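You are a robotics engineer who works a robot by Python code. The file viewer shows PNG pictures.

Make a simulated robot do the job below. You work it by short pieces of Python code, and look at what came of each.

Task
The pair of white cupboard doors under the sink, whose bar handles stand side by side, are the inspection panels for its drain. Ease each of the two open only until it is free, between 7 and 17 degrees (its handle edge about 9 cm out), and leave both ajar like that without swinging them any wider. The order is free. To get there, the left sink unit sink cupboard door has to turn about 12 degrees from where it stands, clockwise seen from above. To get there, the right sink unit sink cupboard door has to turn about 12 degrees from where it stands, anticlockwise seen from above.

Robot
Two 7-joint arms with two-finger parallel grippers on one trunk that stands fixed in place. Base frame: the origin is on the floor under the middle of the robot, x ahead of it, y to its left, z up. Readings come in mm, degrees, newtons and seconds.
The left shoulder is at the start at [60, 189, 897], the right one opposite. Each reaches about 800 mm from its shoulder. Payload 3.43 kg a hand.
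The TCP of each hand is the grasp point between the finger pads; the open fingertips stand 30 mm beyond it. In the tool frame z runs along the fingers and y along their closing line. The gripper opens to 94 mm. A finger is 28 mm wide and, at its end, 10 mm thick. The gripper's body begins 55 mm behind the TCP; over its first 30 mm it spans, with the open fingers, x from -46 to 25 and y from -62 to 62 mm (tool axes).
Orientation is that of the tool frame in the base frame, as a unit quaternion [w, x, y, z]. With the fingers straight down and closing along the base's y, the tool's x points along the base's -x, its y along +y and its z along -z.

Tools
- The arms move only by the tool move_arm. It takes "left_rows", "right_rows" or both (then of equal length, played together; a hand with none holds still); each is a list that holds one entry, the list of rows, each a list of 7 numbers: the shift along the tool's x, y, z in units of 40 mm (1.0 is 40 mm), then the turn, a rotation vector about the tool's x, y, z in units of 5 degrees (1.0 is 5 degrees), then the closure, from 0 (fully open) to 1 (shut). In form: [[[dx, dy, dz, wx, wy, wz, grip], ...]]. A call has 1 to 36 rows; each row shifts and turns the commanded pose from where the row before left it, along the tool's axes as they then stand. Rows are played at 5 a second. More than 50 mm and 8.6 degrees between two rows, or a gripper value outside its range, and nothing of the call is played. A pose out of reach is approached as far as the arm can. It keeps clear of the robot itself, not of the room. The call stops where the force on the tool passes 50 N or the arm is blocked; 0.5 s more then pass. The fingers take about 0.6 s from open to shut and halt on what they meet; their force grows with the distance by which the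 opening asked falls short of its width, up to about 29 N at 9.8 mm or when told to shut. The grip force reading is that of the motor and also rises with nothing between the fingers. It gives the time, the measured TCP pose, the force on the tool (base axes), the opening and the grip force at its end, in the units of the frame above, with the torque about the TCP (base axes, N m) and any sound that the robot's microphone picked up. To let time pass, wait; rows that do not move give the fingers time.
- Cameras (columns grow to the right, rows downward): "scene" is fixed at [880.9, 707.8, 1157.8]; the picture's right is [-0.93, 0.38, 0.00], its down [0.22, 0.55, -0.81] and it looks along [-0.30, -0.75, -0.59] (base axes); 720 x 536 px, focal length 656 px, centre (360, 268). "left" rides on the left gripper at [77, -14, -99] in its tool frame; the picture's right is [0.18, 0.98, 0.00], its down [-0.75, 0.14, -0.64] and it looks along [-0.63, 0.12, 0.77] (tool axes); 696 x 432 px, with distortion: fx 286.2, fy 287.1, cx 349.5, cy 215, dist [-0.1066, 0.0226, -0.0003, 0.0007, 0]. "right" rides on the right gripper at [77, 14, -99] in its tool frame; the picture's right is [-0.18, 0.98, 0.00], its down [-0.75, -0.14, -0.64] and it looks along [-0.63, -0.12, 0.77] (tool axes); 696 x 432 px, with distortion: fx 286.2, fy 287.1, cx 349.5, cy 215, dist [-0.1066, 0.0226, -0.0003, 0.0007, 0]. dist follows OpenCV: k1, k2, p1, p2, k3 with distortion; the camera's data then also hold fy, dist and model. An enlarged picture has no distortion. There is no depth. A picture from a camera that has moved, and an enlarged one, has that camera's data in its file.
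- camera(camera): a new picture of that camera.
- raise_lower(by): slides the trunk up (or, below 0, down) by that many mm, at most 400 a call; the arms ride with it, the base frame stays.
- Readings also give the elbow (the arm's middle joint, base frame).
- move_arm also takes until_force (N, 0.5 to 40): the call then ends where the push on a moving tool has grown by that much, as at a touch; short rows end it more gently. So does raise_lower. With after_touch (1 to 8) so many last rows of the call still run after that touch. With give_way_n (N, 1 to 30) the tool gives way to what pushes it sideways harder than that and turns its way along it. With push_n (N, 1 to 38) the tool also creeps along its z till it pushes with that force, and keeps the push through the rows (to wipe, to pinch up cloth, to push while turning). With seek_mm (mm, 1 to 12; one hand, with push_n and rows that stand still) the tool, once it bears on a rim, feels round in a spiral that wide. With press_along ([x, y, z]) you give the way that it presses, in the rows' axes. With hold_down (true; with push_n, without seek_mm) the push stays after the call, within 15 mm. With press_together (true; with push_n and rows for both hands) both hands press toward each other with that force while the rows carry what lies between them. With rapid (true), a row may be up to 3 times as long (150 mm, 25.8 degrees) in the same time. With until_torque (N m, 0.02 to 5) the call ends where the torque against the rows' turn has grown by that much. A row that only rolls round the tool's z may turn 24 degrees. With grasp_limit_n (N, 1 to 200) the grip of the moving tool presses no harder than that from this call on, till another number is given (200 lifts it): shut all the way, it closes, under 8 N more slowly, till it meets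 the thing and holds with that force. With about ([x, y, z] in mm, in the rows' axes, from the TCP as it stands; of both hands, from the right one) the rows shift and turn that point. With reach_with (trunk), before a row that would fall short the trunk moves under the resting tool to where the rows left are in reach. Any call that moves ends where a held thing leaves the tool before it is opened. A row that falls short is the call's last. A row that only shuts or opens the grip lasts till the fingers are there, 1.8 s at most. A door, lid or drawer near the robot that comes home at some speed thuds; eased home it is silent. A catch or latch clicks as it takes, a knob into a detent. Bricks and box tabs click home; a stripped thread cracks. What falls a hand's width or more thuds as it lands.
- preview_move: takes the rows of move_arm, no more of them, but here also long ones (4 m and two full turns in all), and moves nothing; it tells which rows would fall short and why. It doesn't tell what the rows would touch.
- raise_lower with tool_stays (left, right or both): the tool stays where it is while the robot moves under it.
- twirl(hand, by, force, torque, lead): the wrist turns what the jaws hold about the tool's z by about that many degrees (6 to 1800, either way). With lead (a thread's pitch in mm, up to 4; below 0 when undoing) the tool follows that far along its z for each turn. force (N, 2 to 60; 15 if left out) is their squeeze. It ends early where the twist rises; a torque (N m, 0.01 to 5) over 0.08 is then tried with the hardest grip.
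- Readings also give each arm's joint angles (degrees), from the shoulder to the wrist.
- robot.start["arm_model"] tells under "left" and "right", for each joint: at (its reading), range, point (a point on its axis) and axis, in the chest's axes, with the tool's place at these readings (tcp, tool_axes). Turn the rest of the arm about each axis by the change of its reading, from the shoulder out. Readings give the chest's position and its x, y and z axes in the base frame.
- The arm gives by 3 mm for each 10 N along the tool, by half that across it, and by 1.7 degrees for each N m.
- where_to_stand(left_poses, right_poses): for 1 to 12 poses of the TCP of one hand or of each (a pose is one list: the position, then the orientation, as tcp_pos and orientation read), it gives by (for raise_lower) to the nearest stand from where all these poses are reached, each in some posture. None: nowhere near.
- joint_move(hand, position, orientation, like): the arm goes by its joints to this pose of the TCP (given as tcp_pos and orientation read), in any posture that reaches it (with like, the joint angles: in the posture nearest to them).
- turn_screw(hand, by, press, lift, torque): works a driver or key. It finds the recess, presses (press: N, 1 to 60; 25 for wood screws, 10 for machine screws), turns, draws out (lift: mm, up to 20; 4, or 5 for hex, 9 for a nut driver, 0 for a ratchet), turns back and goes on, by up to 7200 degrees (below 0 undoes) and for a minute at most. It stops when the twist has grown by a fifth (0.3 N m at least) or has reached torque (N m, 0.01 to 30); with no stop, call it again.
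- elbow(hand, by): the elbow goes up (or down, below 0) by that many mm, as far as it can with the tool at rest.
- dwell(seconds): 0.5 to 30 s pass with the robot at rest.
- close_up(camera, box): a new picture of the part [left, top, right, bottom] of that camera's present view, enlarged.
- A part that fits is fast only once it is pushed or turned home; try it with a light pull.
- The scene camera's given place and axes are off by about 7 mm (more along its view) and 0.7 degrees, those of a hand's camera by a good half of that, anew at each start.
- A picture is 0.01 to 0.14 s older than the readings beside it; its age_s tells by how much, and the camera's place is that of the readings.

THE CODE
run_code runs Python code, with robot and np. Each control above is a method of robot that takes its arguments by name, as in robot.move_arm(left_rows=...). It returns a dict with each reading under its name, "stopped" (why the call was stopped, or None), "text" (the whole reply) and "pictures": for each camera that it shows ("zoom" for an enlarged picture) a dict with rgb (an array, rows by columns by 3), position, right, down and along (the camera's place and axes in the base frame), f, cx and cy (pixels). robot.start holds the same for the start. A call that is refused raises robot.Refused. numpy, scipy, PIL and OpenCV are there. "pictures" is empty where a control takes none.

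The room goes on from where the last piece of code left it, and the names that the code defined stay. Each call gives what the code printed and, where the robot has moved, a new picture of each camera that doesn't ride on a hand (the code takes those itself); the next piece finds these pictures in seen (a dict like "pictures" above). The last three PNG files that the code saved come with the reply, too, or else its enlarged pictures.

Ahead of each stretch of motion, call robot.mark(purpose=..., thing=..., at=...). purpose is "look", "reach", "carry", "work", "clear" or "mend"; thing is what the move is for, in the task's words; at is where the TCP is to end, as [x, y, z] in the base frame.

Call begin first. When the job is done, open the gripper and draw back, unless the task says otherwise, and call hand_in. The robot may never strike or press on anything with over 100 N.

Request:
begin()

```text
The code runs in /workdir/runs/start0.
t: 0.0
left_tcp_pos: [407.8, 199.5, 807.0]
left_orientation: [-0.001, 0.0, 1.0, 0.0]
left_contact_force: [0.6, -0.4, 0.0]
left_wrist_torque: [0.03, -0.01, -0.01]
left_opening: 94.0
left_finger_force: 0.1
left_joint angles: [1.7, 9.7, 17.5, 107.2, 0.0, 45.6, -1.7]
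left_elbow: [191.1, 194.9, 1177.5]
right_tcp_pos: [377.3, -169.5, 829.8]
right_orientation: [0.0, 0.0, 1.0, -0.001]
right_contact_force: [0.4, 0.5, 0.7]
right_wrist_torque: [0.02, 0.02, -0.02]
right_opening: 94.0
right_finger_force: 0.2
right_joint angles: [-3.5, -5.6, 32.1, 103.1, 0.0, 50.4, 3.5]
right_elbow: [146.5, -185.5, 1179.1]
trunk travel left (down, up): [-469.0, 521.0]
chest position: [2.5, 0.4, 897.2]
chest axes: [[1.0, 0.0004, -0.0011], [-0.0004, 1.0, -0.0001], [0.0011, 0.0001, 1.0]]
at 0 s; pictures: scene
```

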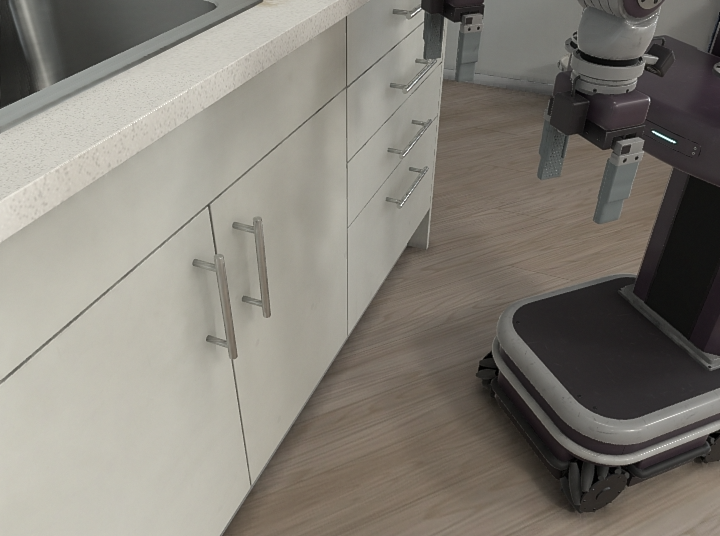

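```python
from PIL import Image
import json
print(robot.start.keys())
print(robot.start['arm_model'])
pics={}
for c in ['scene','left','right']:
    r=robot.camera(camera=c)
    p=r['pictures'][c]; pics[c]=p
    print(c,{k:v for k,v in p.items() if k!='rgb'})
    if c!='scene': Image.fromarray(p['rgb']).save(f'{c}0.png')
r=robot.close_up(camera='scene',box=[160,190,320,380])
z=r['pictures']['zoom']; print({k:v for k,v in z.items() if k!='rgb'}, z['rgb'].shape)
Image.fromarray(z['rgb']).save('z0.png')
```

```text
dict_keys(['stopped', 'text', 't', 'left_tcp_pos', 'left_orientation', 'left_contact_force', 'left_wrist_torque', 'left_opening', 'left_finger_force', 'left_joint angles', 'left_elbow', 'right_tcp_pos', 'right_orientation', 'right_contact_force', 'right_wrist_torque', 'right_opening', 'right_finger_force', 'right_joint angles', 'right_elbow', 'trunk travel left (down, up)', 'chest position', 'chest axes', 'pictures', 'arm_model'])
{'left': {'at': [1.67, 9.69, 17.53, 107.2, 0.0, 45.58, -1.65], 'range': [[-129.0, 129.0], [-18.0, 155.0], [-26.0, 95.0], [2.0, 147.0], [-164.0, 164.0], [-115.0, 55.0], [-172.0, 172.0]], 'point': [[59.1, 188.8, -99.5], [59.0, 188.8, 0.5], [85.5, 189.5, 157.0], [188.8, 192.6, 282.4], [274.9, 195.1, 246.7], [406.4, 198.9, 118.1], [406.4, 198.9, 48.1]], 'axis': [[-0.0011, -0.0001, 1.0], [-0.0292, 0.9996, 0.0], [-0.0292, 0.9996, 0.0], [-0.0292, 0.9996, 0.0], [-0.7147, -0.0209, 0.6992], [-0.0292, 0.9996, 0.0], [-0.0011, -0.0001, 1.0]], 'slides': [False, False, False, False, False, False, False], 'tcp': [406.6, 198.9, -86.9], 'tool_axes': [[-1.0, -0.0004, -0.0011], [-0.0004, 1.0, 0.0001], [0.0011, 0.0001, -1.0]]}, 'right': {'at': [-3.48, -5.65, 32.14, 103.12, -0.01, 50.39, 3.47], 'range': [[-129.0, 129.0], [-18.0, 155.0], [-26.0, 95.0], [2.0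, 147.0], [-164.0, 164.0], [-115.0, 55.0], [-172.0, 172.0]], 'point': [[59.1, -188.9, -99.5], [59.0, -188.9, 0.5], [43.2, -189.8, 158.4], [144.8, -183.7, 285.2], [233.4, -178.3, 256.8], [375.0, -169.7, 139.7], [375.0, -169.7, 69.7]], 'axis': [[0.0011, 0.0001, -1.0], [-0.0607, 0.9982, 0.0], [-0.0607, 0.9982, 0.0], [-0.0607, 0.9982, 0.0], [0.7696, 0.0468, -0.6368], [-0.0609, 0.9981, -0.0002], [0.0011, -0.0001, -1.0]], 'slides': [False, False, False, False, False, False, False], 'tcp': [375.2, -169.7, -65.3], 'tool_axes': [[-1.0, -0.0003, -0.0011], [-0.0003, 1.0, -0.0001], [0.0011, -0.0001, -1.0]]}}
scene {'position': array([ 880.9,  707.8, 1157.8]), 'right': array([-0.926 ,  0.3775,  0.    ]), 'down': array([ 0.2237,  0.5487, -0.8056]), 'along': array([-0.3041, -0.7459, -0.5925]), 'f': 656.3, 'cx': 360.0, 'cy': 268.0, 'age_s': 0.074}
left {'position': array([330.7, 185. , 908.6]), 'right': array([-1.845e-01,  9.829e-01,  3.000e-04]), 'down': array([0.7559, 0.1417, 0.6392]), 'along': array([ 0.6281,  0.1181, -0.769 ]), 'f': 286.2, 'cx': 349.5, 'cy': 215.0, 'fy': 287.1, 'dist': array([-0.1066,  0.0226, -0.0003,  0.0007,  0.    ]), 'model': 'radial', 'age_s': 0.083}
right {'position': array([ 301.6, -155.6,  928.7]), 'right': array([ 0.1835,  0.983 , -0.001 ]), 'down': array([ 0.7542, -0.1401,  0.6415]), 'along': array([ 0.6304, -0.1185, -0.7671]), 'f': 286.2, 'cx': 349.5, 'cy': 215.0, 'fy': 287.1, 'dist': array([-0.1066,  0.0226, -0.0003,  0.0007,  0.    ]), 'model': 'radial', 'age_s': 0.068}
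{'position': array([ 880.9,  707.8, 1157.8]), 'right': array([-0.926 ,  0.3775,  0.    ]), 'down': array([ 0.2237,  0.5487, -0.8056]), 'along': array([-0.3041, -0.7459, -0.5925]), 'f': 1851.4, 'cx': 698.5, 'cy': 220.0, 'age_s': 0.074} (536, 720, 3)
at 0 s; pictures: left0.png, right0.png, z0.png
```

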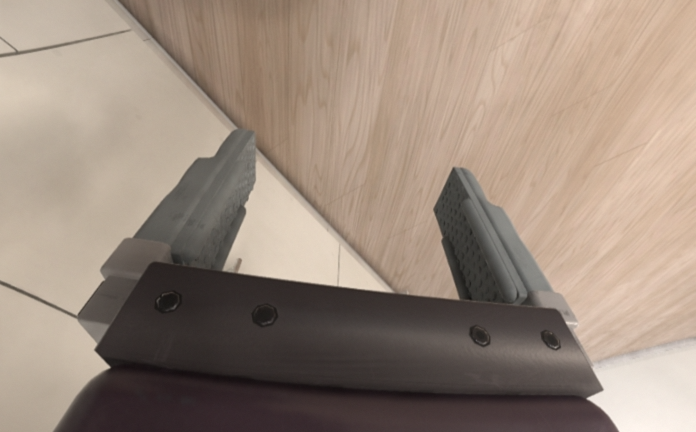

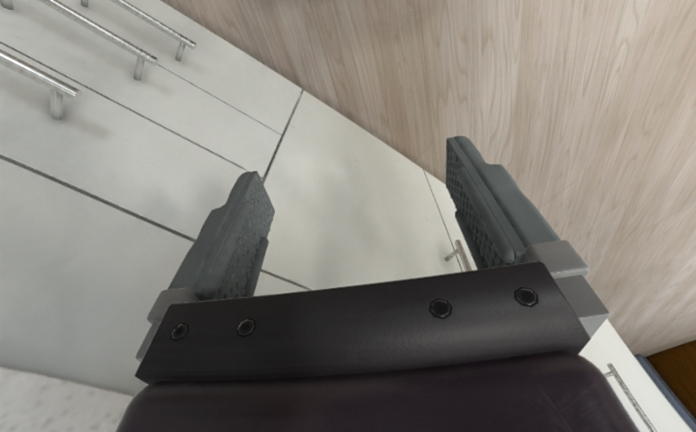

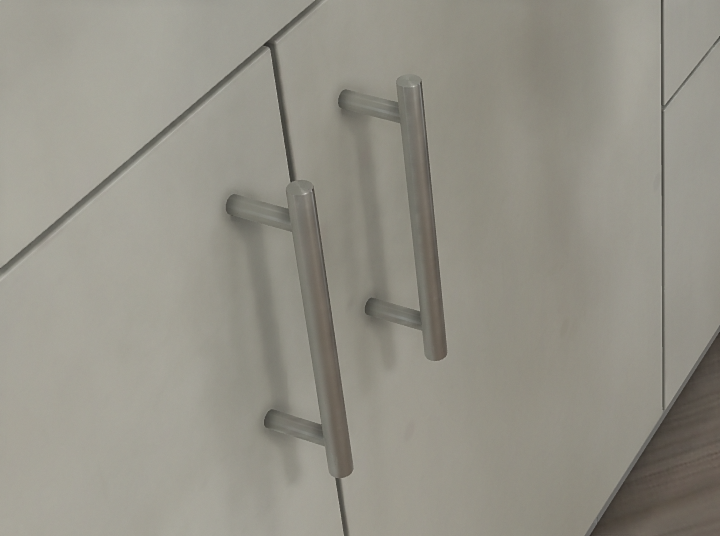

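```python
import cv2
def ray(p,u,v):
    if 'dist' in p and p['dist'] is not None:
        K=np.array([[p['f'],0,p['cx']],[0,p.get('fy',p['f']),p['cy']],[0,0,1]])
        x,y=cv2.undistortPointsIter(np.array([[[u,v]]],float),K,np.array(p['dist'],float),None,None,(3,100,1e-9))[0,0]
    else:
        x=(u-p['cx'])/p['f']; y=(v-p['cy'])/p['f']
    d=np.array(p['along'])+x*np.array(p['right'])+y*np.array(p['down'])
    return np.array(p['position'],float), d/np.linalg.norm(d)
def tri(rs):
    A=np.zeros((3,3));b=np.zeros(3)
    for o,d in rs:
        M=np.eye(3)-np.outer(d,d);A+=M;b+=M@o
    X=np.linalg.solve(A,b)
    return X,[round(float(np.linalg.norm(np.cross(X-o,d))),1) for o,d in rs]
def proj(p,X):
    q=np.array(X,float)-p['position']
    x,y,zz=q@p['right'],q@p['down'],q@p['along']
    x/=zz;y/=zz
    if 'dist' in p:
        k1,k2,p1,p2,k3=p['dist'];r2=x*x+y*y;s=1+k1*r2+k2*r2*r2+k3*r2**3
        x,y=x*s+2*p1*x*y+p2*(r2+2*x*x),y*s+p1*(r2+2*y*y)+2*p2*x*y
    return np.array([p['cx']+p['f']*x,p['cy']+p.get('fy',p['f'])*y])
S,L,R=pics['scene'],pics['left'],pics['right']
print(tri([ray(S,347,337),ray(R,303,90),ray(L,130,30)]))
print(tri([ray(S,250,486),ray(R,424,169),ray(L,340,243)]))
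zs={}
for n,(c,b) in {'a':('scene',[200,300,400,536]),'b':('right',[400,150,520,290]),'c':('left',[200,215,360,315])}.items():
    zs[n]=robot.close_up(camera=c,box=b)['pictures']['zoom']
    Image.fromarray(zs[n]['rgb']).save(f'z{n}.png')
```

```text
(array([ 489.99305669, -318.84213191,  156.08677176]), [3.8, 5.5, 8.4])
(array([791.20952594, 110.64881317, 333.80536629]), [18.5, 171.3, 167.5])
at 0 s; pictures: za.png, zb.png, zc.png
```

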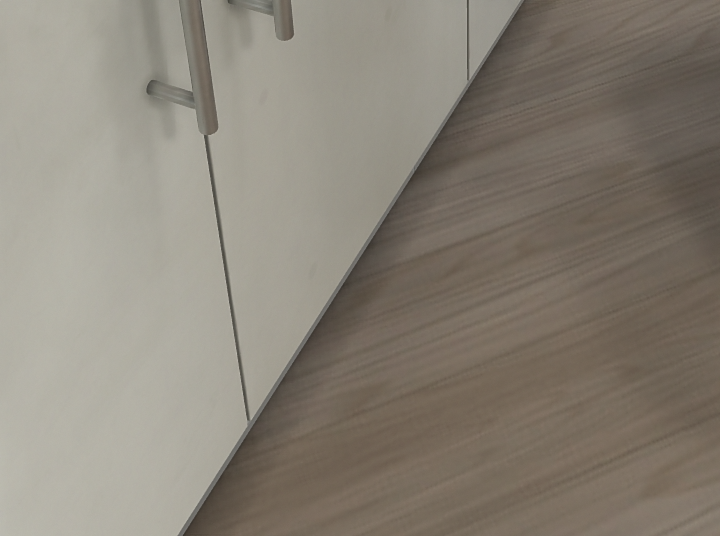

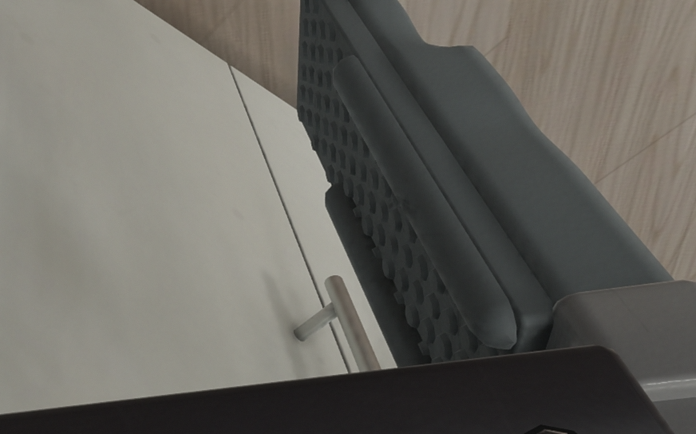

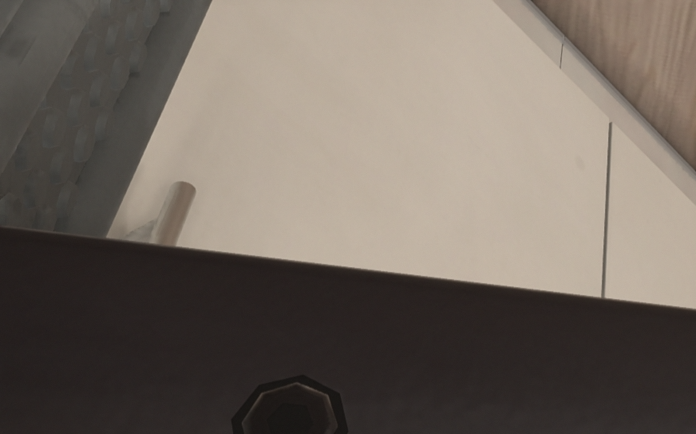

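```python
print('gap bottom',tri([ray(zs['a'],248.5,423),ray(zs['b'],229,64)]))
print('R handle bottom',tri([ray(z,436.5,355),ray(zs['b'],333,280)]))
print('R low post root',tri([ray(z,371,307),ray(zs['b'],300,334)]))
print('L handle bottom',tri([ray(z,341.5,470),ray(zs['c'],184,187)]))
def atz(p,u,v,h):
    o,d=ray(p,u,v);return o+d*(h-o[2])/d[2]
for h in (130,145,160):
    print(h,'S',atz(zs['a'],468.5,80,h),atz(zs['a'],248.5,423,h),'R',atz(R,303,90,h),atz(zs['b'],229,64,h),'L',atz(L,130,30,h),atz(zs['c'],610.5,122,h))
# direction from lines
a=atz(S,0,382,700);b=atz(S,346,88,700);print((a-b)/np.linalg.norm(a-b),np.degrees(np.arctan2(*(a-b)[1::-1])))
a=atz(zs['a'],248.5,423,150);b=atz(zs['a'],468.5,80,150);print((a-b)/np.linalg.norm(a-b),np.degrees(np.arctan2(*(a-b)[1::-1])))
```

```text
gap bottom (array([792.54857472, -15.41797207, 162.79289203]), [1.1, 1.1])
R handle bottom (array([730.8153138 , -19.39775868, 534.14221007]), [0.0, 0.0])
R low post root (array([756.58432509, -44.9830063 , 554.53968358]), [0.2, 0.2])
L handle bottom (array([795.2216236 ,  44.98292278, 531.07878571]), [1.9, 1.9])
130 S [ 479.07112324 -353.03182391  130.        ] [790.41037963 -40.18918743 130.        ] R [ 501.76801314 -322.28204042  130.        ] [812.49499621  -8.83810985 130.        ] L [ 486.66632071 -335.71037365  130.        ] [1118.47082205  294.44334445  130.        ]
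145 S [ 484.93552599 -337.54974825  145.        ] [791.7310104  -29.27282451 145.        ] R [ 498.0087541 -319.1516653  145.       ] [802.90012336 -11.59437422 145.        ] L [ 483.66157526 -325.67870706  145.        ] [1103.29414297  292.33488033  145.        ]
160 S [ 490.79992875 -322.0676726   160.        ] [793.05164117 -18.35646159 160.        ] R [ 494.24949506 -316.02129018  160.        ] [793.30525051 -14.35063859 160.        ] L [ 480.6568298  -315.64704048  160.        ] [1088.11746389  290.22641621  160.        ]
[0.70669323 0.70752009 0.        ] 45.03349986083489
[0.70540163 0.70880783 0.        ] 45.13800010504885
at 0 s; pictures: none, as the robot has not moved
```

```python
from scipy.spatial.transform import Rotation as Rot, Slerp
U=np.array([1,1,0])/2**.5; N=np.array([-1,1,0])/2**.5; Z=np.array([0,0,1.])
G=np.array([790.,-13.,0])
def onplane(p,u,v,off=0):
    o,d=ray(p,u,v);return o+d*((G+off*N-o)@N)/(d@N)
def unz(X): return np.round([(X-G)@U,(X-G)@N,X[2]],1)
for n,(u,v,off) in dict(Ltop=(300,187,37),Lbot=(341.5,470,37),Rtop=(409,80,37),Rbot=(436.5,355,37),Lur=(235,206,0),Llr=(272,419,0),Rur=(346,99,0),Rlr=(371,307,0),gaptop=(270,44,0)).items():
    X=onplane(z,u,v,off);print(n,X.round(1),unz(X))
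def Rtool(yaw,pitch=0):
    y,p=np.radians([yaw,pitch])
    zt=np.array([np.cos(y)*np.cos(p),np.sin(y)*np.cos(p),-np.sin(p)])
    yt=np.array([-np.sin(y),np.cos(y),0]);xt=np.cross(yt,zt)
    return Rot.from_matrix(np.c_[xt,yt,zt])
def q(r): x=r.as_quat();return [float(x[3]),float(x[0]),float(x[1]),float(x[2])]
def rq(w): return Rot.from_quat([w[1],w[2],w[3],w[0]])
HL=np.array([795,45,615.]);HR=np.array([731,-19.4,615.])
for yaw in (-45,-35,-30):
  for pitch in (0,15,25):
    r=Rtool(yaw,pitch);zt=r.apply([0,0,1])
    poses=[list(map(float,HL-13*zt))+q(r),list(map(float,HL-100*zt))+q(r),list(map(float,HR-13*zt))+q(r),list(map(float,HR-200*zt))+q(r)]
    print(yaw,pitch,robot.where_to_stand(left_poses=poses)['text'])
```

```text
Ltop [794.6  43.9 699.2] [ 43.5  37.  699.2]
Lbot [796.1  45.4 534. ] [ 45.6  37.  534. ]
Rtop [729.  -21.6 699.7] [-49.2  37.  699.7]
Rbot [730.7 -20.  533.6] [-46.9  37.  533.6]
Lur [820.4  17.4 678.5] [ 43.   -0.  678.5]
Llr [821.5  18.5 552.9] [ 44.5   0.  552.9]
Rur [754.8 -48.2 679.7] [-49.8  -0.  679.7]
Rlr [756.5 -46.5 553.5] [-47.4   0.  553.5]
gaptop [790.6 -12.4 738.1] [  0.8  -0.  738.1]
-45 0 by: None
-45 15 by: None
-45 25 by: None
-35 0 by: -300.0
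-35 15 by: -200.0
-35 25 by: None
-30 0 by: -300.0
-30 15 by: -200.0
-30 25 by: None
at 0 s; pictures: scene
```

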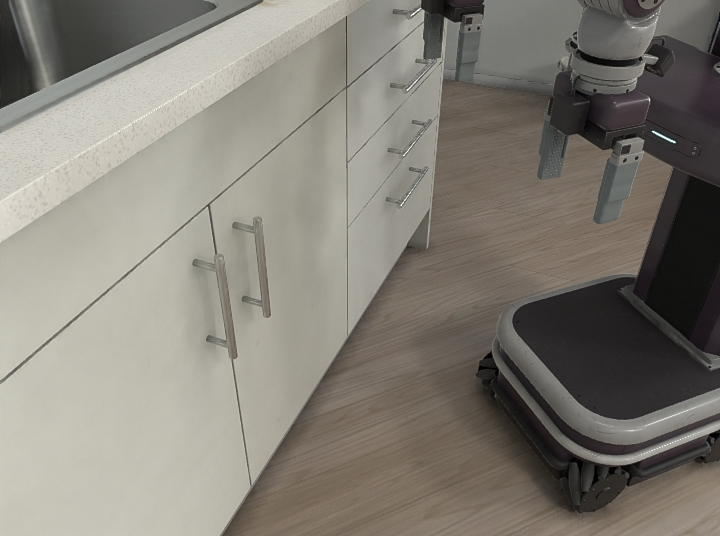

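```python
from scipy.optimize import least_squares
M=robot.start['arm_model']['left']
def fk(j,chest):
    Rr=Rot.identity();t=np.zeros(3);pts=[]
    for i in range(7):
        p=np.array(M['point'][i]);a=np.array(M['axis'][i]);a=a/np.linalg.norm(a)
        pts.append(Rr.apply(p)+t+chest)
        ri=Rot.from_rotvec(a*np.radians(j[i]-M['at'][i]))
        t=t+Rr.apply(p-ri.apply(p));Rr=Rr*ri
    return Rr.apply(M['tcp'])+t+chest,Rr*Rot.from_matrix(np.array(M['tool_axes']).T),pts
lo,hi=np.array(M['range']).T
def ik(P,r,j0,chest):
    def f(j):
        p,rr,_=fk(j,chest);return np.r_[p-P,200*(rr*r.inv()).as_rotvec(),0.02*(j-j0)]
    s=least_squares(f,np.clip(j0,lo+.01,hi-.01),bounds=(lo,hi));return s.x,np.linalg.norm(s.fun[:6])
P=np.array(M['point']);print([np.linalg.norm(P[a]-P[b]) for a,b in((1,2),(2,3),(3,5))])
for dz,pitch,yaw in((-250,10,-33),(-250,0,-33),(-220,10,-33)):
    chest=np.array([2.5,.4,897.2+dz]);j=np.array(M['at'])
    p0,r0,_=fk(j,chest);r1=Rtool(yaw,pitch);zt=r1.apply([0,0,1]);p1=HL-90*zt
    print(dz,pitch,yaw)
    for s in np.linspace(0,1,9)[1:]:
        j,e=ik(p0+(p1-p0)*s,Slerp([0,1],Rot.concatenate([r0,r1]))(s),j,chest);print(j.round(0),round(e,1))
    j,e=ik(HL-13*zt,r1,j,chest);pts=fk(j,chest)[2];print('grasp',j.round(0),round(e,1),np.linalg.norm(pts[5]-pts[1]))
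```

```text
[np.float64(158.72929786274491), np.float64(162.49818460524412), np.float64(272.7341929425058)]
-250 10 -33
[  1.  10.  18. 105.   6.  38.  -9.] 0.0
[  1.  10.  19. 103.  15.  30. -20.] 0.0
[  1.   9.  24.  98.  30.  23. -37.] 0.0
[  2.   6.  38.  86.  52.  21. -60.] 0.0
[  2.   3.  54.  69.  71.  22. -81.] 0.0
[  2.   5.  65.  52.  87.  26. -97.] 0.0
[   2.   14.   69.   36.   99.   30. -110.] 0.0
[   2.   27.   65.   23.  108.   36. -119.] 0.0
grasp [  -3.   54.   37.   18.  102.   30. -110.] 0.0 554.1531760015961
-250 0 -33
[  2.   9.  19. 106.   7.  36. -10.] 0.0
[  2.   8.  22. 104.  19.  26. -24.] 0.0
[  2.   4.  35.  95.  41.  20. -48.] 0.0
[  2.  -4.  57.  76.  65.  20. -73.] 0.0
[  3.  -6.  75.  55.  84.  23. -92.] 0.0
[   3.    0.   84.   36.  101.   28. -109.] 0.0
[   2.   14.   84.   21.  113.   35. -122.] 0.0
[   2.   33.   74.    9.  122.   43. -130.] 0.0
grasp [  -3.   58.   43.    8.  119.   35. -124.] 0.0 552.2531723662544
-220 10 -33
[  1.  10.  18. 106.   6.  37.  -9.] 0.0
[  1.  10.  20. 103.  15.  28. -20.] 0.0
[  1.   9.  27.  97.  32.  22. -40.] 0.0
[  2.   5.  43.  83.  55.  20. -63.] 0.0
[  2.   2.  60.  64.  74.  22. -83.] 0.0
[   2.    6.   71.   46.   89.   26. -100.] 0.0
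[   2.   15.   74.   30.  101.   31. -112.] 0.0
[   2.   31.   68.   17.  110.   37. -121.] 0.0
grasp [  -3.   57.   38.   14.  105.   31. -113.] 0.0 554.6887967620263
at 0 s; pictures: none, as the robot has not moved
```

```python
def nz(r): o,d=r;return np.array([(o-G)@N,o[2]]),np.array([d@N,d[2]])
def x2(a,b):
    (o1,d1),(o2,d2)=nz(a),nz(b);t=np.linalg.solve(np.c_[d1,-d2],o2-o1);return o1+t[0]*d1
print('worktop lower front edge n,z',x2(ray(S,0,242),ray(R,0,368)),x2(ray(S,346,16),ray(R,128,395)))
print('door top seam n,z',x2(ray(S,0,382),ray(R,0,156)),x2(ray(S,346,88),ray(L,0,282)),x2(ray(S,346,88),ray(R,300,286)))
print('right hand',unz(np.array(robot.start['right_tcp_pos'])),unz(np.array([423,-231.5,830])))
```

```text
worktop lower front edge n,z [ 42.24828644 884.54765024] [ 37.9227574  883.26273825]
door top seam n,z [ -6.50818836 732.39095475] [ -1.57782523 737.44522553] [  6.73062136 745.2586868 ]
right hand [-402.5  181.2  829.8] [-414.  105.  830.]
at 0 s; pictures: none, as the robot has not moved
```

```python
def mkrows(p0,r0,path):
    rows=[];p,r=np.array(p0,float),r0
    for (p1,r1,g) in path:
        d=r.inv().apply(p1-p)/40;w=np.degrees((r.inv()*r1).as_rotvec())/5
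        rows.append([*map(float,d),*map(float,w),float(g)]);p,r=p1,r1
    return [rows]
def ease(n): s=np.arange(1,n+1)/n;return 0.75*(1-np.cos(np.pi*s))/2+0.25*s
def line(p0,r0,p1,r1,g0,g1,n):
    sl=Slerp([0,1],Rot.concatenate([r0,r1]))
    return [(p0+(p1-p0)*s,sl(min(s,1)),g0+(g1-g0)*s) for s in ease(n)]
def pose(o): return np.array(o['left_tcp_pos'],float),rq(o['left_orientation'])
rL=Rtool(-34,10);zL=rL.apply([0,0,1]);preL=HL-85*zL
robot.mark(purpose='reach',thing='left sink cupboard door handle',at=[float(v) for v in preL])
o=robot.raise_lower(by=-250);print(o['text'])
if not o['stopped']:
    p0,r0=pose(o);GO=0.5
    rows=mkrows(p0,r0,line(p0,r0,preL,rL,0,GO,17))
    pv=robot.preview_move(left_rows=rows);print(pv['text'])
```

```text
t: 3.6
left_tcp_pos: [409.3, 199.5, 558.3]
left_orientation: [-0.001, 0.0, 1.0, 0.0]
left_contact_force: [0.8, -0.2, 0.3]
left_wrist_torque: [-0.03, 0.01, -0.01]
left_opening: 94.0
left_finger_force: 0.0
left_joint angles: [1.7, 9.8, 17.4, 107.1, 0.0, 45.7, -1.7]
left_elbow: [190.9, 192.9, 927.5]
right_tcp_pos: [377.6, -168.5, 580.8]
right_orientation: [0.0, 0.0, 1.0, -0.001]
right_contact_force: [0.4, -0.4, 1.1]
right_wrist_torque: [-0.02, -0.05, -0.02]
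right_opening: 94.0
right_finger_force: 0.0
right_joint angles: [-3.5, -6.0, 32.7, 102.6, 0.0, 50.7, 3.5]
right_elbow: [144.2, -183.9, 929.1]
trunk travel left (down, up): [-219.0, 771.0]
chest position: [0.0, -0.0, 646.1]
chest axes: [[1.0, 0.0, -0.0012], [0.0, 1.0, -0.0001], [0.0012, 0.0001, 1.0]]
every row is in reach
at 4 s; pictures: scene
```

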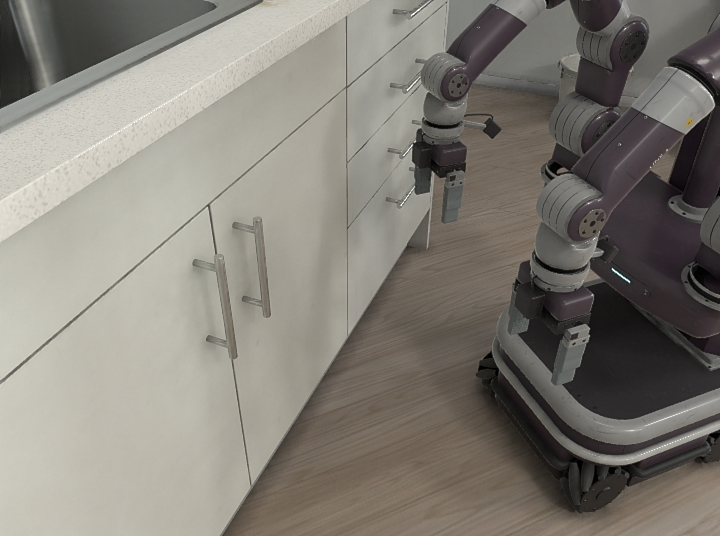

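```python
pics1={c:robot.camera(camera=c)['pictures'][c] for c in ('left','right')}
Image.fromarray(pics1['right']['rgb']).save('right1.png')
o=robot.move_arm(left_rows=rows);print(o['text'])
cmd=(preL,rL);print(preL,q(rL))
L2=robot.camera(camera='left')['pictures']['left'];Image.fromarray(L2['rgb']).save('left2.png')
for n,X in dict(Ltop=[795,44.5,699],Lbot=[795,44.5,533],Rtop=[730,-20,699],Rbot=[730,-20,533]).items(): print(n,proj(L2,X))
```

```text
t: 8.0
left_tcp_pos: [724.6, 91.8, 631.0]
left_orientation: [0.616, 0.222, 0.733, -0.186]
left_contact_force: [-0.4, 0.2, 0.0]
left_wrist_torque: [-0.03, -0.02, 0.0]
left_opening: 46.8
left_finger_force: 0.0
left_joint angles: [1.7, 29.4, 58.5, 28.4, 109.6, 37.3, -121.1]
left_elbow: [296.9, 196.9, 757.6]
right_tcp_pos: [377.5, -168.6, 580.3]
right_orientation: [0.0, 0.0, 1.0, -0.001]
right_contact_force: [0.3, -0.2, -1.2]
right_wrist_torque: [0.0, 0.01, 0.0]
right_opening: 94.0
right_finger_force: 0.1
right_joint angles: [-3.5, -6.1, 32.7, 102.7, 0.0, 50.6, 3.5]
right_elbow: [144.8, -185.9, 931.2]
left joints allow a turn about the tool's z of: [60.0, -310.0]
trunk travel left (down, up): [-219.0, 771.0]
chest position: [0.3, -0.0, 646.1]
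chest axes: [[1.0, 0.0, -0.0017], [0.0, 1.0, 0.0], [0.0017, 0.0, 1.0]]
[725.60237654  91.80928808 629.7600951 ] [0.6147008482173488, 0.22396971972807517, 0.7325719442337337, -0.18793290921870667]
Ltop [331.55336878 230.6002563 ]
Lbot [376.38042181 -11.31680611]
Rtop [212.28634953 227.43567346]
Rbot [203.66030853 -53.21209138]
at 8 s; pictures: scene, right1.png, left2.png
```

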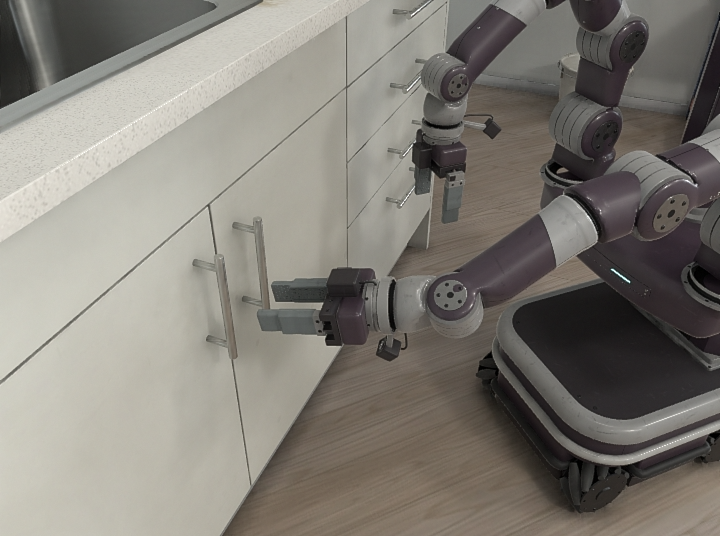

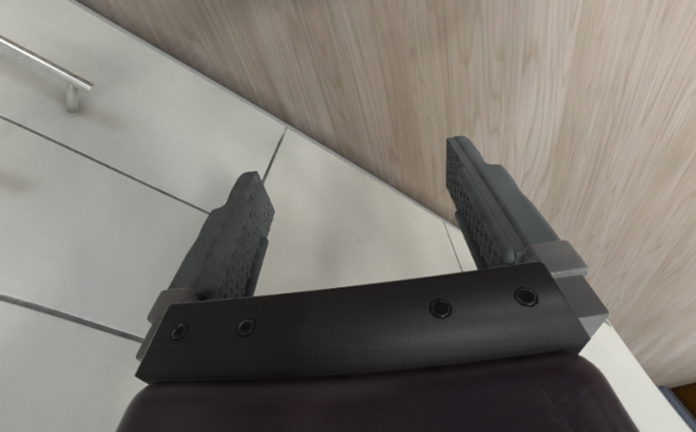

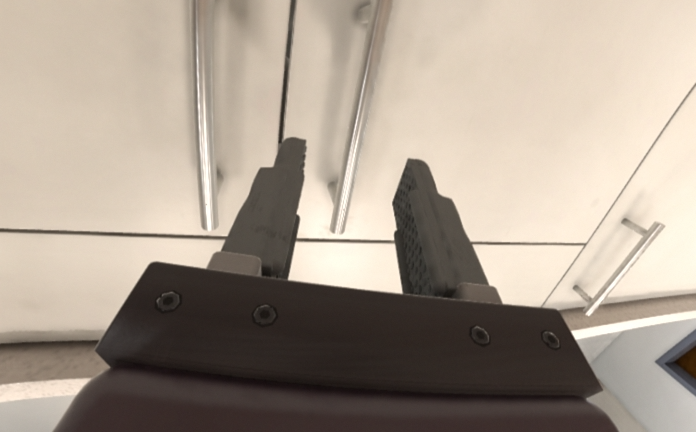

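```python
for n,(c,b) in {'d':('left',[180,140,370,258]),'e':('left',[180,0,410,143]),'f':('scene',[180,230,400,394])}.items():
    zs[n]=robot.close_up(camera=c,box=b)['pictures']['zoom']
    Image.fromarray(zs[n]['rgb']).save(f'z{n}.png')
print(tri([ray(z,300,187),ray(L2,338,231)]),tri([ray(z,409,80),ray(L2,209,227)]))
```

```text
(array([796.53411435,  48.0042918 , 700.01400112]), [2.2, 2.2]) (array([728.86353513, -22.38310358, 699.23239246]), [0.0, 0.0])
at 8 s; pictures: zd.png, ze.png, zf.png
```

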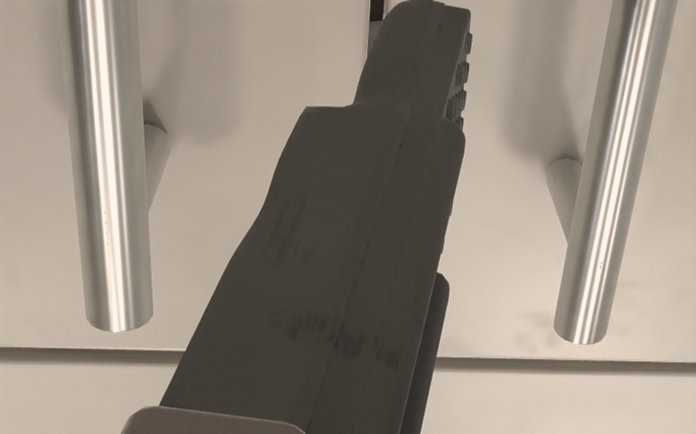

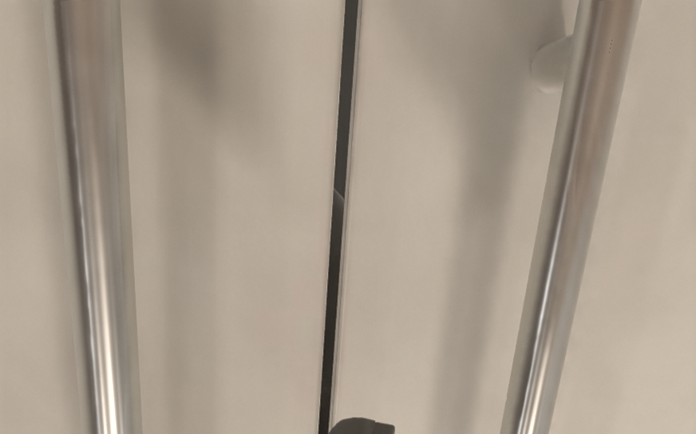

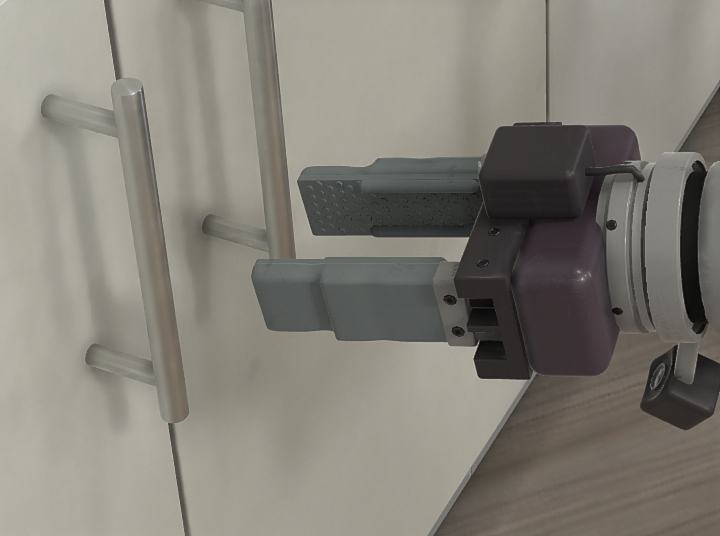

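```python
def adj(p,e):
    B=np.c_[p['right'],p['down'],p['along']];B2=B@Rot.from_rotvec(np.radians(e[3:])).as_matrix()
    p2=dict(p);p2['position']=p['position']+B@e[:3];p2['right'],p2['down'],p2['along']=B2.T;return p2
pT,rT=pose(o)
def model(x):
    gx,gy,th,W,a,s,zt,zb,db,dt,pu,pl=x[:12]
    u=np.array([np.cos(np.radians(th)),np.sin(np.radians(th)),0]);n=np.array([-u[1],u[0],0]);g=np.array([gx,gy,0])
    f=lambda A,B,C:g+A*u+B*n+C*Z
    return dict(Lt=f(a,s,zt),Lb=f(a,s,zb),Rt=f(-a,s,zt),Rb=f(-a,s,zb),Lur=f(a,0,pu),Llr=f(a,0,pl),Rur=f(-a,0,pu),Rlr=f(-a,0,pl),
      gt=f(0,0,dt),gb=f(0,0,db),Rhb=f(-W,0,db),Rht=f(-W,0,dt),Lhb=f(W,0,db),Lht=f(W,0,dt))
obs=[('S',z,'Lt',300,187),('S',z,'Lb',341.5,470),('S',z,'Rt',409,80),('S',z,'Rb',436.5,355),('S',z,'Lur',235,206),('S',z,'Llr',272,419),('S',z,'Rur',346,99),('S',z,'Rlr',371,307),('S',z,'gt',270,44),
('S',zs['a'],'gb',248.5,423),('S',zs['a'],'Rhb',468.5,80),('S',S,'Rht',346.5,88),
('R',zs['b'],'gb',229,64),('R',zs['b'],'Rb',333,280),('R',zs['b'],'Rlr',300,334),('R',R,'Rhb',303,90),('R',pics1['right'],'Rhb',286,127),('R',pics1['right'],'gb',444,221),
('L',zs['c'],'Lb',184,187),('L',zs['c'],'Lhb',610.5,122),('L',L,'Rhb',130,30),
('L',zs['d'],'Lt',580,332),('L',zs['d'],'Rt',120,316),('L',zs['d'],'Lur',566,173),('L',zs['e'],'Llr',552,66),('L',L2,'Lht',586,244)]
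ci={'S':12,'L':18,'R':24}
def res(x):
    m=model(x);r=[]
    for c,p,n,u,v in obs:
        sig=2.0 if p['f']>700 else 1.0
        r+=list((proj(adj(p,x[ci[c]:ci[c]+6]),m[n])-[u,v])/sig)
    return np.r_[r,x[12:18]/[4,4,6,.4,.4,.4],x[18:24]/[2.3,2.3,3,.25,.25,.25],x[24:30]/[2.3,2.3,3,.25,.25,.25]]
x0=np.r_[790,-13,45,428,47,37,699,533,160,738,679,553,np.zeros(18)]
sol=least_squares(res,x0,loss='soft_l1');X=sol.x
np.set_printoptions(suppress=True,linewidth=150)
print(X[:12].round(1));print(np.sqrt(np.diag(np.linalg.inv(sol.jac.T@sol.jac)))[:12].round(1));print(X[12:].reshape(3,6).round(2));print(sol.fun.round(1))
m=model(X);print({k:v.round(1) for k,v in m.items()})
for sy in (-1,1):
  for sx in (-1,1): print(proj(adj(zs['f'],X[12:18]),pT+rT.apply([sx*14,sy*23.4,30])).round(0),proj(adj(L2,X[18:24]),pT+rT.apply([sx*14,sy*23.4,30])).round(0))
```

```text
[789.4 -10.1  45.2 428.5  46.9  37.6 696.9 527.8 153.8 733.6 675.9 547.2]
[1.8 2.1 0.2 2.8 0.5 0.8 2.  2.5 5.  2.2 2.  2.3]
[[-1.02  1.26 -7.82 -0.22  0.22 -0.39]
 [-0.78  0.55  6.43  0.05  0.21 -0.18]
 [-0.05 -1.96 -0.08  0.36  0.07  0.06]]
[ 0.  -0.2  0.3  0.2  0.  -0.2  0.1 -0.4 -0.9 -0.1 -0.6  0.6 -0.8  0.6 -0.2  0.2  2.5 -0.3  1.  -0.4  0.1  0.3  0.2 -0.2  0.7  0.1  0.1 -0.3 -0.6
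 -0.3 -0.2 -0.5  0.   0.1  0.2  1.  -0.3 -0.  -0.  -0.5  0.4  0.3  0.1 -0.6  0.1  0.3 -0.   0.1 -0.3  0.2  0.8 -0.1 -0.3  0.3 -1.3 -0.6  0.6 -1.
 -0.3  0.2  2.1  0.2  0.8 -0.7 -0.  -0.9 -0.   1.4  0.3  0.2]
{'Lt': array([795.7,  49.7, 696.9]), 'Lb': array([795.7,  49.7, 527.8]), 'Rt': array([729.7, -16.9, 696.9]), 'Rb': array([729.7, -16.9, 527.8]), 'Lur': array([822.4,  23.2, 675.9]), 'Llr': array([822.4,  23.2, 547.2]), 'Rur': array([756.4, -43.4, 675.9]), 'Rlr': array([756.4, -43.4, 547.2]), 'gt': array([789.4, -10.1, 733.6]), 'gb': array([789.4, -10.1, 153.8]), 'Rhb': array([ 487.7, -314.4,  153.8]), 'Rht': array([ 487.7, -314.4,  733.6]), 'Lhb': array([1091. ,  294.2,  153.8]), 'Lht': array([1091. ,  294.2,  733.6])}
[292. 180.] [303. 186.]
[309. 235.] [308. 137.]
[254. 254.] [388. 200.]
[272. 311.] [404. 154.]
at 8 s; pictures: none, as the robot has not moved
```

```python
HL=np.array([796,49,614.]);HR=np.array([730,-17.5,614.])
hingeL=np.array([1091,294,614.]);hingeR=np.array([488,-314.5,614.])
gL=HL-12*zL
def brief(o): print({k:o[k] for k in ('stopped','t','left_tcp_pos','left_orientation','left_contact_force','left_wrist_torque','left_opening','left_finger_force','left_joint angles')},[l for l in o['text'].splitlines() if not l.startswith(('left_','right_','t:','chest','trunk'))])
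robot.mark(purpose='reach',thing='left sink cupboard door handle',at=[float(v) for v in gL])
path=line(*cmd,gL,rL,GO,GO,7)+[(gL,rL,1.0)]
o=robot.move_arm(left_rows=mkrows(*cmd,path));brief(o);cmd=(gL,rL);print(gL)
L3=robot.camera(camera='left')['pictures']['left'];Image.fromarray(L3['rgb']).save('left3.png')
zz=robot.close_up(camera='scene',box=[150,210,370,374])['pictures']['zoom'];Image.fromarray(zz['rgb']).save('z3.png')
```

```text
{'stopped': None, 't': 10.4, 'left_tcp_pos': [785.7, 54.8, 618.3], 'left_orientation': [0.616, 0.222, 0.733, -0.186], 'left_contact_force': [-1.1, 0.0, 0.8], 'left_wrist_torque': [-0.06, -0.23, 0.09], 'left_opening': 11.7, 'left_finger_force': 29.2, 'left_joint angles': [-2.2, 54.4, 34.0, 20.4, 101.9, 31.7, -109.9]} ["left joints allow a turn about the tool's z of: [70.0, -300.0]"]
[786.20268845  55.60837008 616.08377813]
at 10 s; pictures: scene, left3.png, z3.png
```

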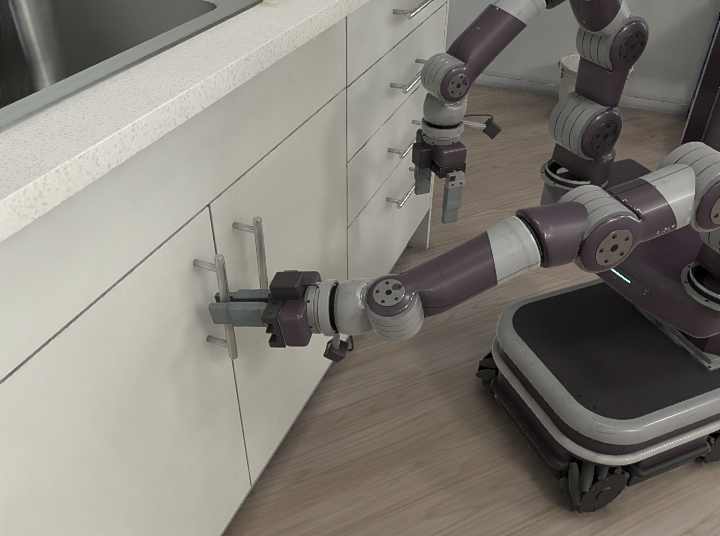

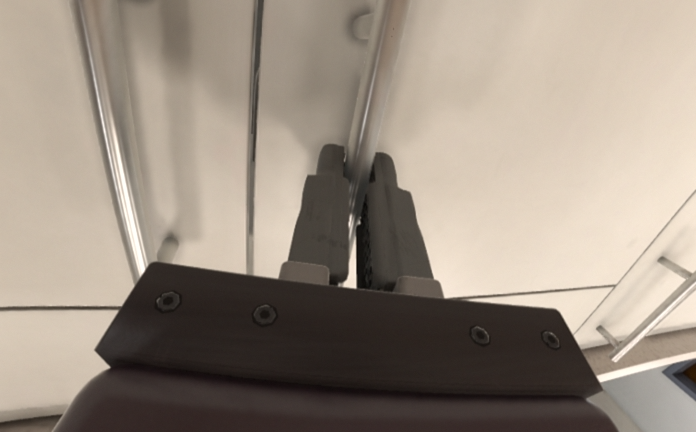

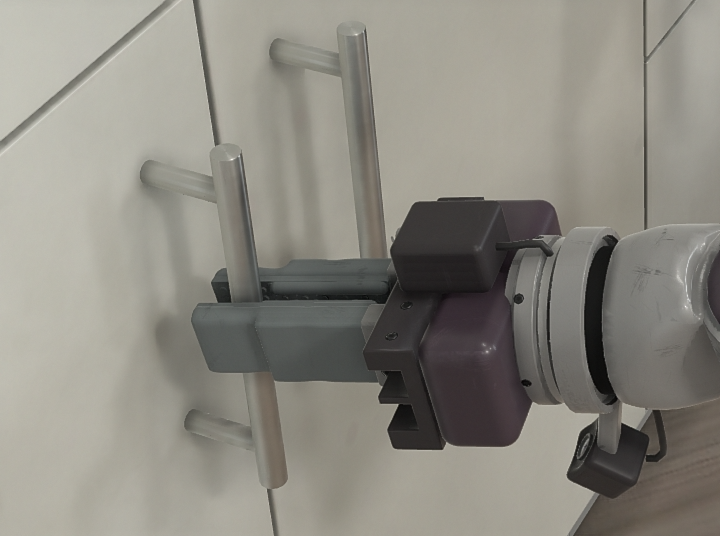

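```python
def arc(p,r,h,ang,n):
    out=[]
    for s in ease(n):
        rz=Rot.from_euler('z',ang*s,degrees=True);out.append((h+rz.apply(p-h),rz*r,1.0))
    return out
path=arc(*cmd,hingeL,-12,14);rows=mkrows(*cmd,path)
pv=robot.preview_move(left_rows=rows);print(pv['text'],path[-1][0],unz(path[-1][0]))
if 'every row is in reach' in pv['text']:
    robot.mark(purpose='work',thing='left sink cupboard door',at=[float(v) for v in path[-1][0]])
    o=robot.move_arm(left_rows=rows);brief(o);cmd=path[-1][:2]
    L4=robot.camera(camera='left')['pictures']['left'];Image.fromarray(L4['rgb']).save('left4.png')
    z4=robot.close_up(camera='scene',box=[150,210,390,400])['pictures']['zoom'];Image.fromarray(z4['rgb']).save('z4.png')
    for a in (10,12,14):
        rz=Rot.from_euler('z',-a,degrees=True)
        print(a,[proj(adj(z4,X[12:18]),hingeL+rz.apply(m[k]-hingeL)).round(0) for k in ('Lt','Lb','gt')])
```

```text
every row is in reach [743.29883415 124.18872356 616.08377813] [ 64.  130.  616.1]
{'stopped': None, 't': 13.4, 'left_tcp_pos': [742.2, 125.1, 617.9], 'left_orientation': [0.592, 0.297, 0.707, -0.249], 'left_contact_force': [3.7, 3.0, 0.4], 'left_wrist_torque': [0.15, 0.18, 0.03], 'left_opening': 11.8, 'left_finger_force': 28.7, 'left_joint angles': [8.4, 49.8, 37.5, 24.1, 93.5, 53.0, -109.4]} ["left joints allow a turn about the tool's z of: [70.0, -290.0]"]
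10 [array([335., 182.]), array([364., 470.]), array([330.,  30.])]
12 [array([358., 195.]), array([385., 483.]), array([357.,  41.])]
14 [array([380., 208.]), array([405., 497.]), array([383.,  52.])]
at 13 s; pictures: scene, left4.png, z4.png
```

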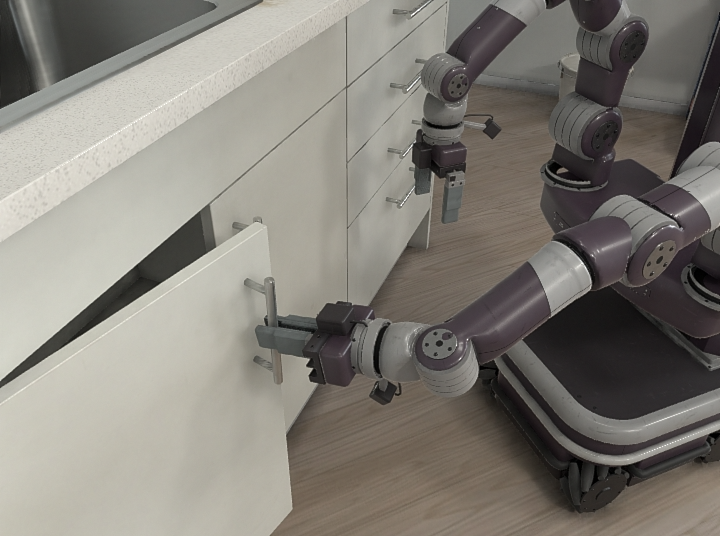

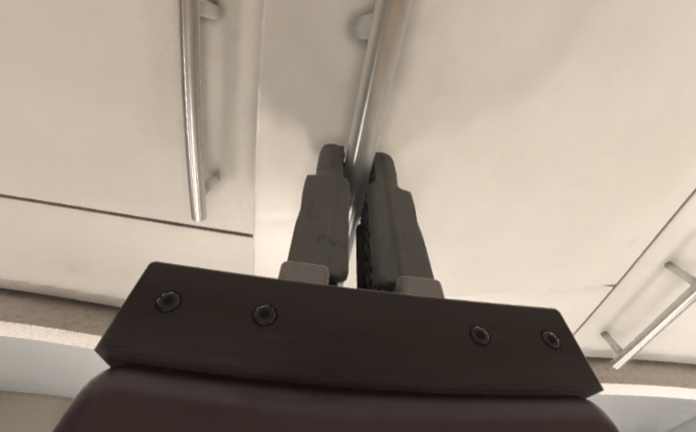

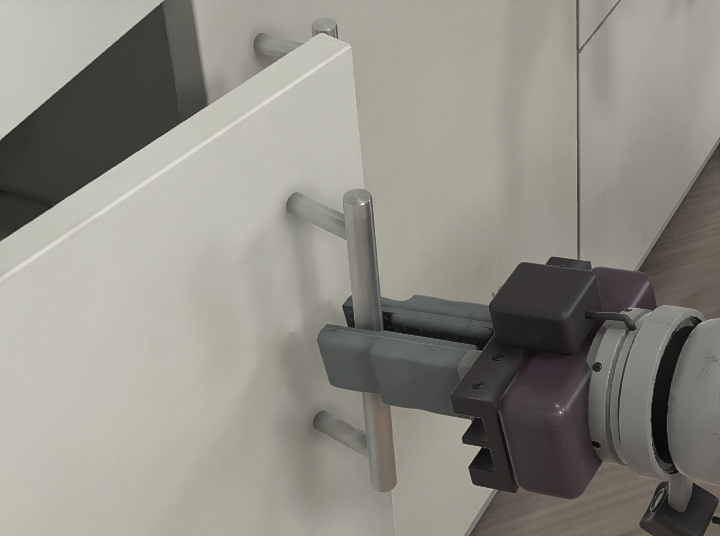

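```python
print('R top in L4',proj(adj(L4,X[18:24]),m['Rt']))
p,r=cmd;back=p-42*r.apply([0,0,1])
robot.mark(purpose='clear',thing='left sink cupboard door handle',at=[float(v) for v in back])
path=[(p,r,GO)]+line(p,r,back,r,GO,GO,4)
o=robot.move_arm(left_rows=mkrows(*cmd,path));brief(o);cmd=(back,r)
z5=robot.close_up(camera='scene',box=[150,210,390,400])['pictures']['zoom'];Image.fromarray(z5['rgb']).save('z5.png')
# plan the way to the right handle and test it against the open door
rR=Rtool(-36,10);zR=rR.apply([0,0,1]);gR=HR-12*zR
cp=[back,back-70*U+12*N,gR-150*zR,gR-80*zR,gR]
from math import comb
def bez(cp,s): n=len(cp)-1;return sum(comb(n,i)*s**i*(1-s)**(n-i)*cp[i] for i in range(n+1))
sl=Slerp([0,1],Rot.concatenate([r,rR]))
pathR=[(bez(cp,s),sl(min(1,s/0.6)),GO) for s in ease(15)]
rz=Rot.from_euler('z',-12,degrees=True)
obst={'Lbar':hingeL+rz.apply(HL-hingeL),'Ledge':hingeL+rz.apply(m['gt']-hingeL),'Ledge2':hingeL+rz.apply(m['gt']-19*N-hingeL),'Rbar':HR}
boxes=[((23,34),(5,30)),((-34,-23),(5,30)),((23,48),(-55,5)),((-48,-23),(-55,5)),((-62,62),(-130,-50))]
for p_,r_,_ in pathR:
    out={}
    for k,v in obst.items():
        d=r_.inv().apply(np.r_[v[:2],p_[2]]-p_)
        out[k]=round(min(np.hypot(max(a[0]-d[1],0,d[1]-a[1]),max(b[0]-d[2],0,d[2]-b[1])) for a,b in boxes))
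    print(unz(p_),out)
print(robot.preview_move(left_rows=mkrows(*cmd,pathR))['text'])
```

```text
R top in L4 [198.24511207 218.15627157]
{'stopped': None, 't': 15.8, 'left_tcp_pos': [717.5, 146.5, 624.1], 'left_orientation': [0.593, 0.293, 0.709, -0.246], 'left_contact_force': [0.3, 0.1, 0.7], 'left_wrist_torque': [0.02, 0.03, -0.02], 'left_opening': 46.7, 'left_finger_force': 0.1, 'left_joint angles': [11.1, 41.2, 60.7, 2.9, 87.9, 54.8, -101.0]} ['left hand out of reach, approached as far as the arm can: row 5 (row 5: joint 4, 6 at its end (1 is at the shoulder); short by 9.0 mm and 1.0 degrees)', "left joints allow a turn about the tool's z of: [70.0, -290.0]"]
[ 57.8 172.6 623.4] {'Lbar': 29, 'Ledge': 52, 'Ledge2': 70, 'Rbar': 123}
[ 46.5 174.5 623.8] {'Lbar': 26, 'Ledge': 52, 'Ledge2': 70, 'Rbar': 118}
[ 31.6 176.8 624.7] {'Lbar': 28, 'Ledge': 54, 'Ledge2': 72, 'Rbar': 114}
[ 14.1 178.8 626.2] {'Lbar': 34, 'Ledge': 58, 'Ledge2': 75, 'Rbar': 110}
[ -4.2 179.3 628.1] {'Lbar': 45, 'Ledge': 59, 'Ledge2': 77, 'Rbar': 106}
[-21.4 176.9 630. ] {'Lbar': 58, 'Ledge': 56, 'Ledge2': 74, 'Rbar': 103}
[-35.9 170.6 631.3] {'Lbar': 67, 'Ledge': 53, 'Ledge2': 70, 'Rbar': 97}
[-46.4 159.7 631.6] {'Lbar': 74, 'Ledge': 46, 'Ledge2': 62, 'Rbar': 88}
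[-52.6 144.4 630.6] {'Lbar': 74, 'Ledge': 37, 'Ledge2': 50, 'Rbar': 75}
[-55.  126.1 628.5] {'Lbar': 71, 'Ledge': 29, 'Ledge2': 36, 'Rbar': 59}
[-54.6 106.4 625.6] {'Lbar': 71, 'Ledge': 24, 'Ledge2': 24, 'Rbar': 42}
[-52.8  87.4 622.5] {'Lbar': 69, 'Ledge': 15, 'Ledge2': 20, 'Rbar': 29}
[-50.6  71.1 619.7] {'Lbar': 62, 'Ledge': 16, 'Ledge2': 9, 'Rbar': 23}
[-48.7  58.6 617.5] {'Lbar': 59, 'Ledge': 16, 'Ledge2': 9, 'Rbar': 23}
[-47.5  50.9 616.1] {'Lbar': 58, 'Ledge': 16, 'Ledge2': 9, 'Rbar': 23}
every row is in reach
at 16 s; pictures: scene, z5.png
```

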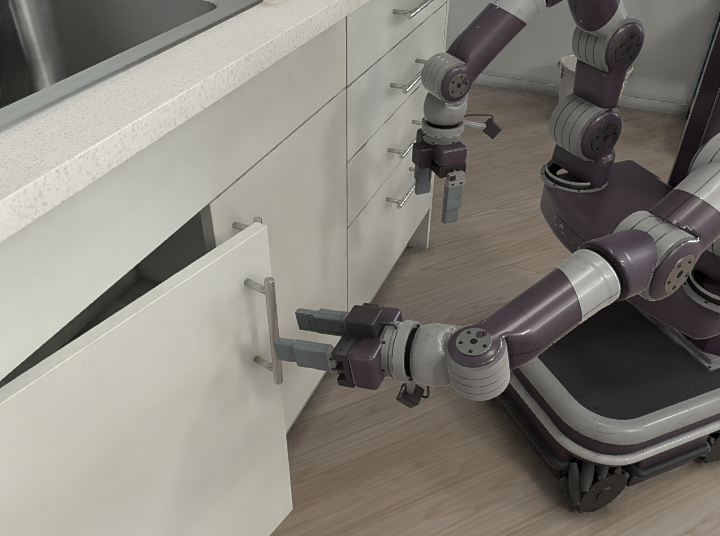

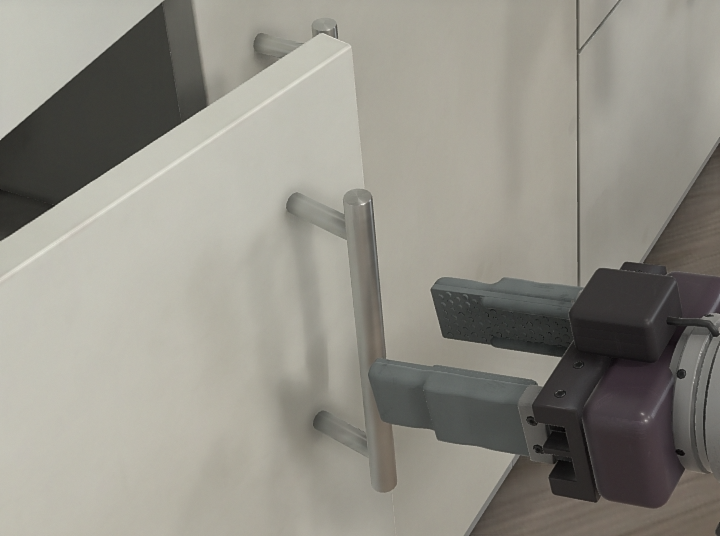

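```python
print(back,pose(o)[0],unz(pose(o)[0]))
print(robot.preview_move(left_rows=[[[0,0,0,0,0,0,GO]]])['text'])
print(robot.preview_move(left_rows=[[[0,0,-0.25,0,0,0,GO]]])['text'])
pm,rm=pose(o)
print(robot.preview_move(left_rows=mkrows(pm,rm,[(back,r,GO)]))['text'])
print(np.degrees((rm*r.inv()).as_rotvec()))
```

```text
[714.56642629 153.94200288 623.37700159] [717.5 146.5 624.1] [ 61.5 164.  624.1]
every row is in reach
every row is in reach
left hand would fall short: row 1 (row 1: joint 4, 6 at its end (1 is at the shoulder); short by 6.0 mm and 1.0 degrees; another posture of the arm reaches the last pose; with reach_with the robot looks for a place from which the rows are in reach)
[0.05427239 0.16015509 1.02965623]
at 16 s; pictures: scene
```

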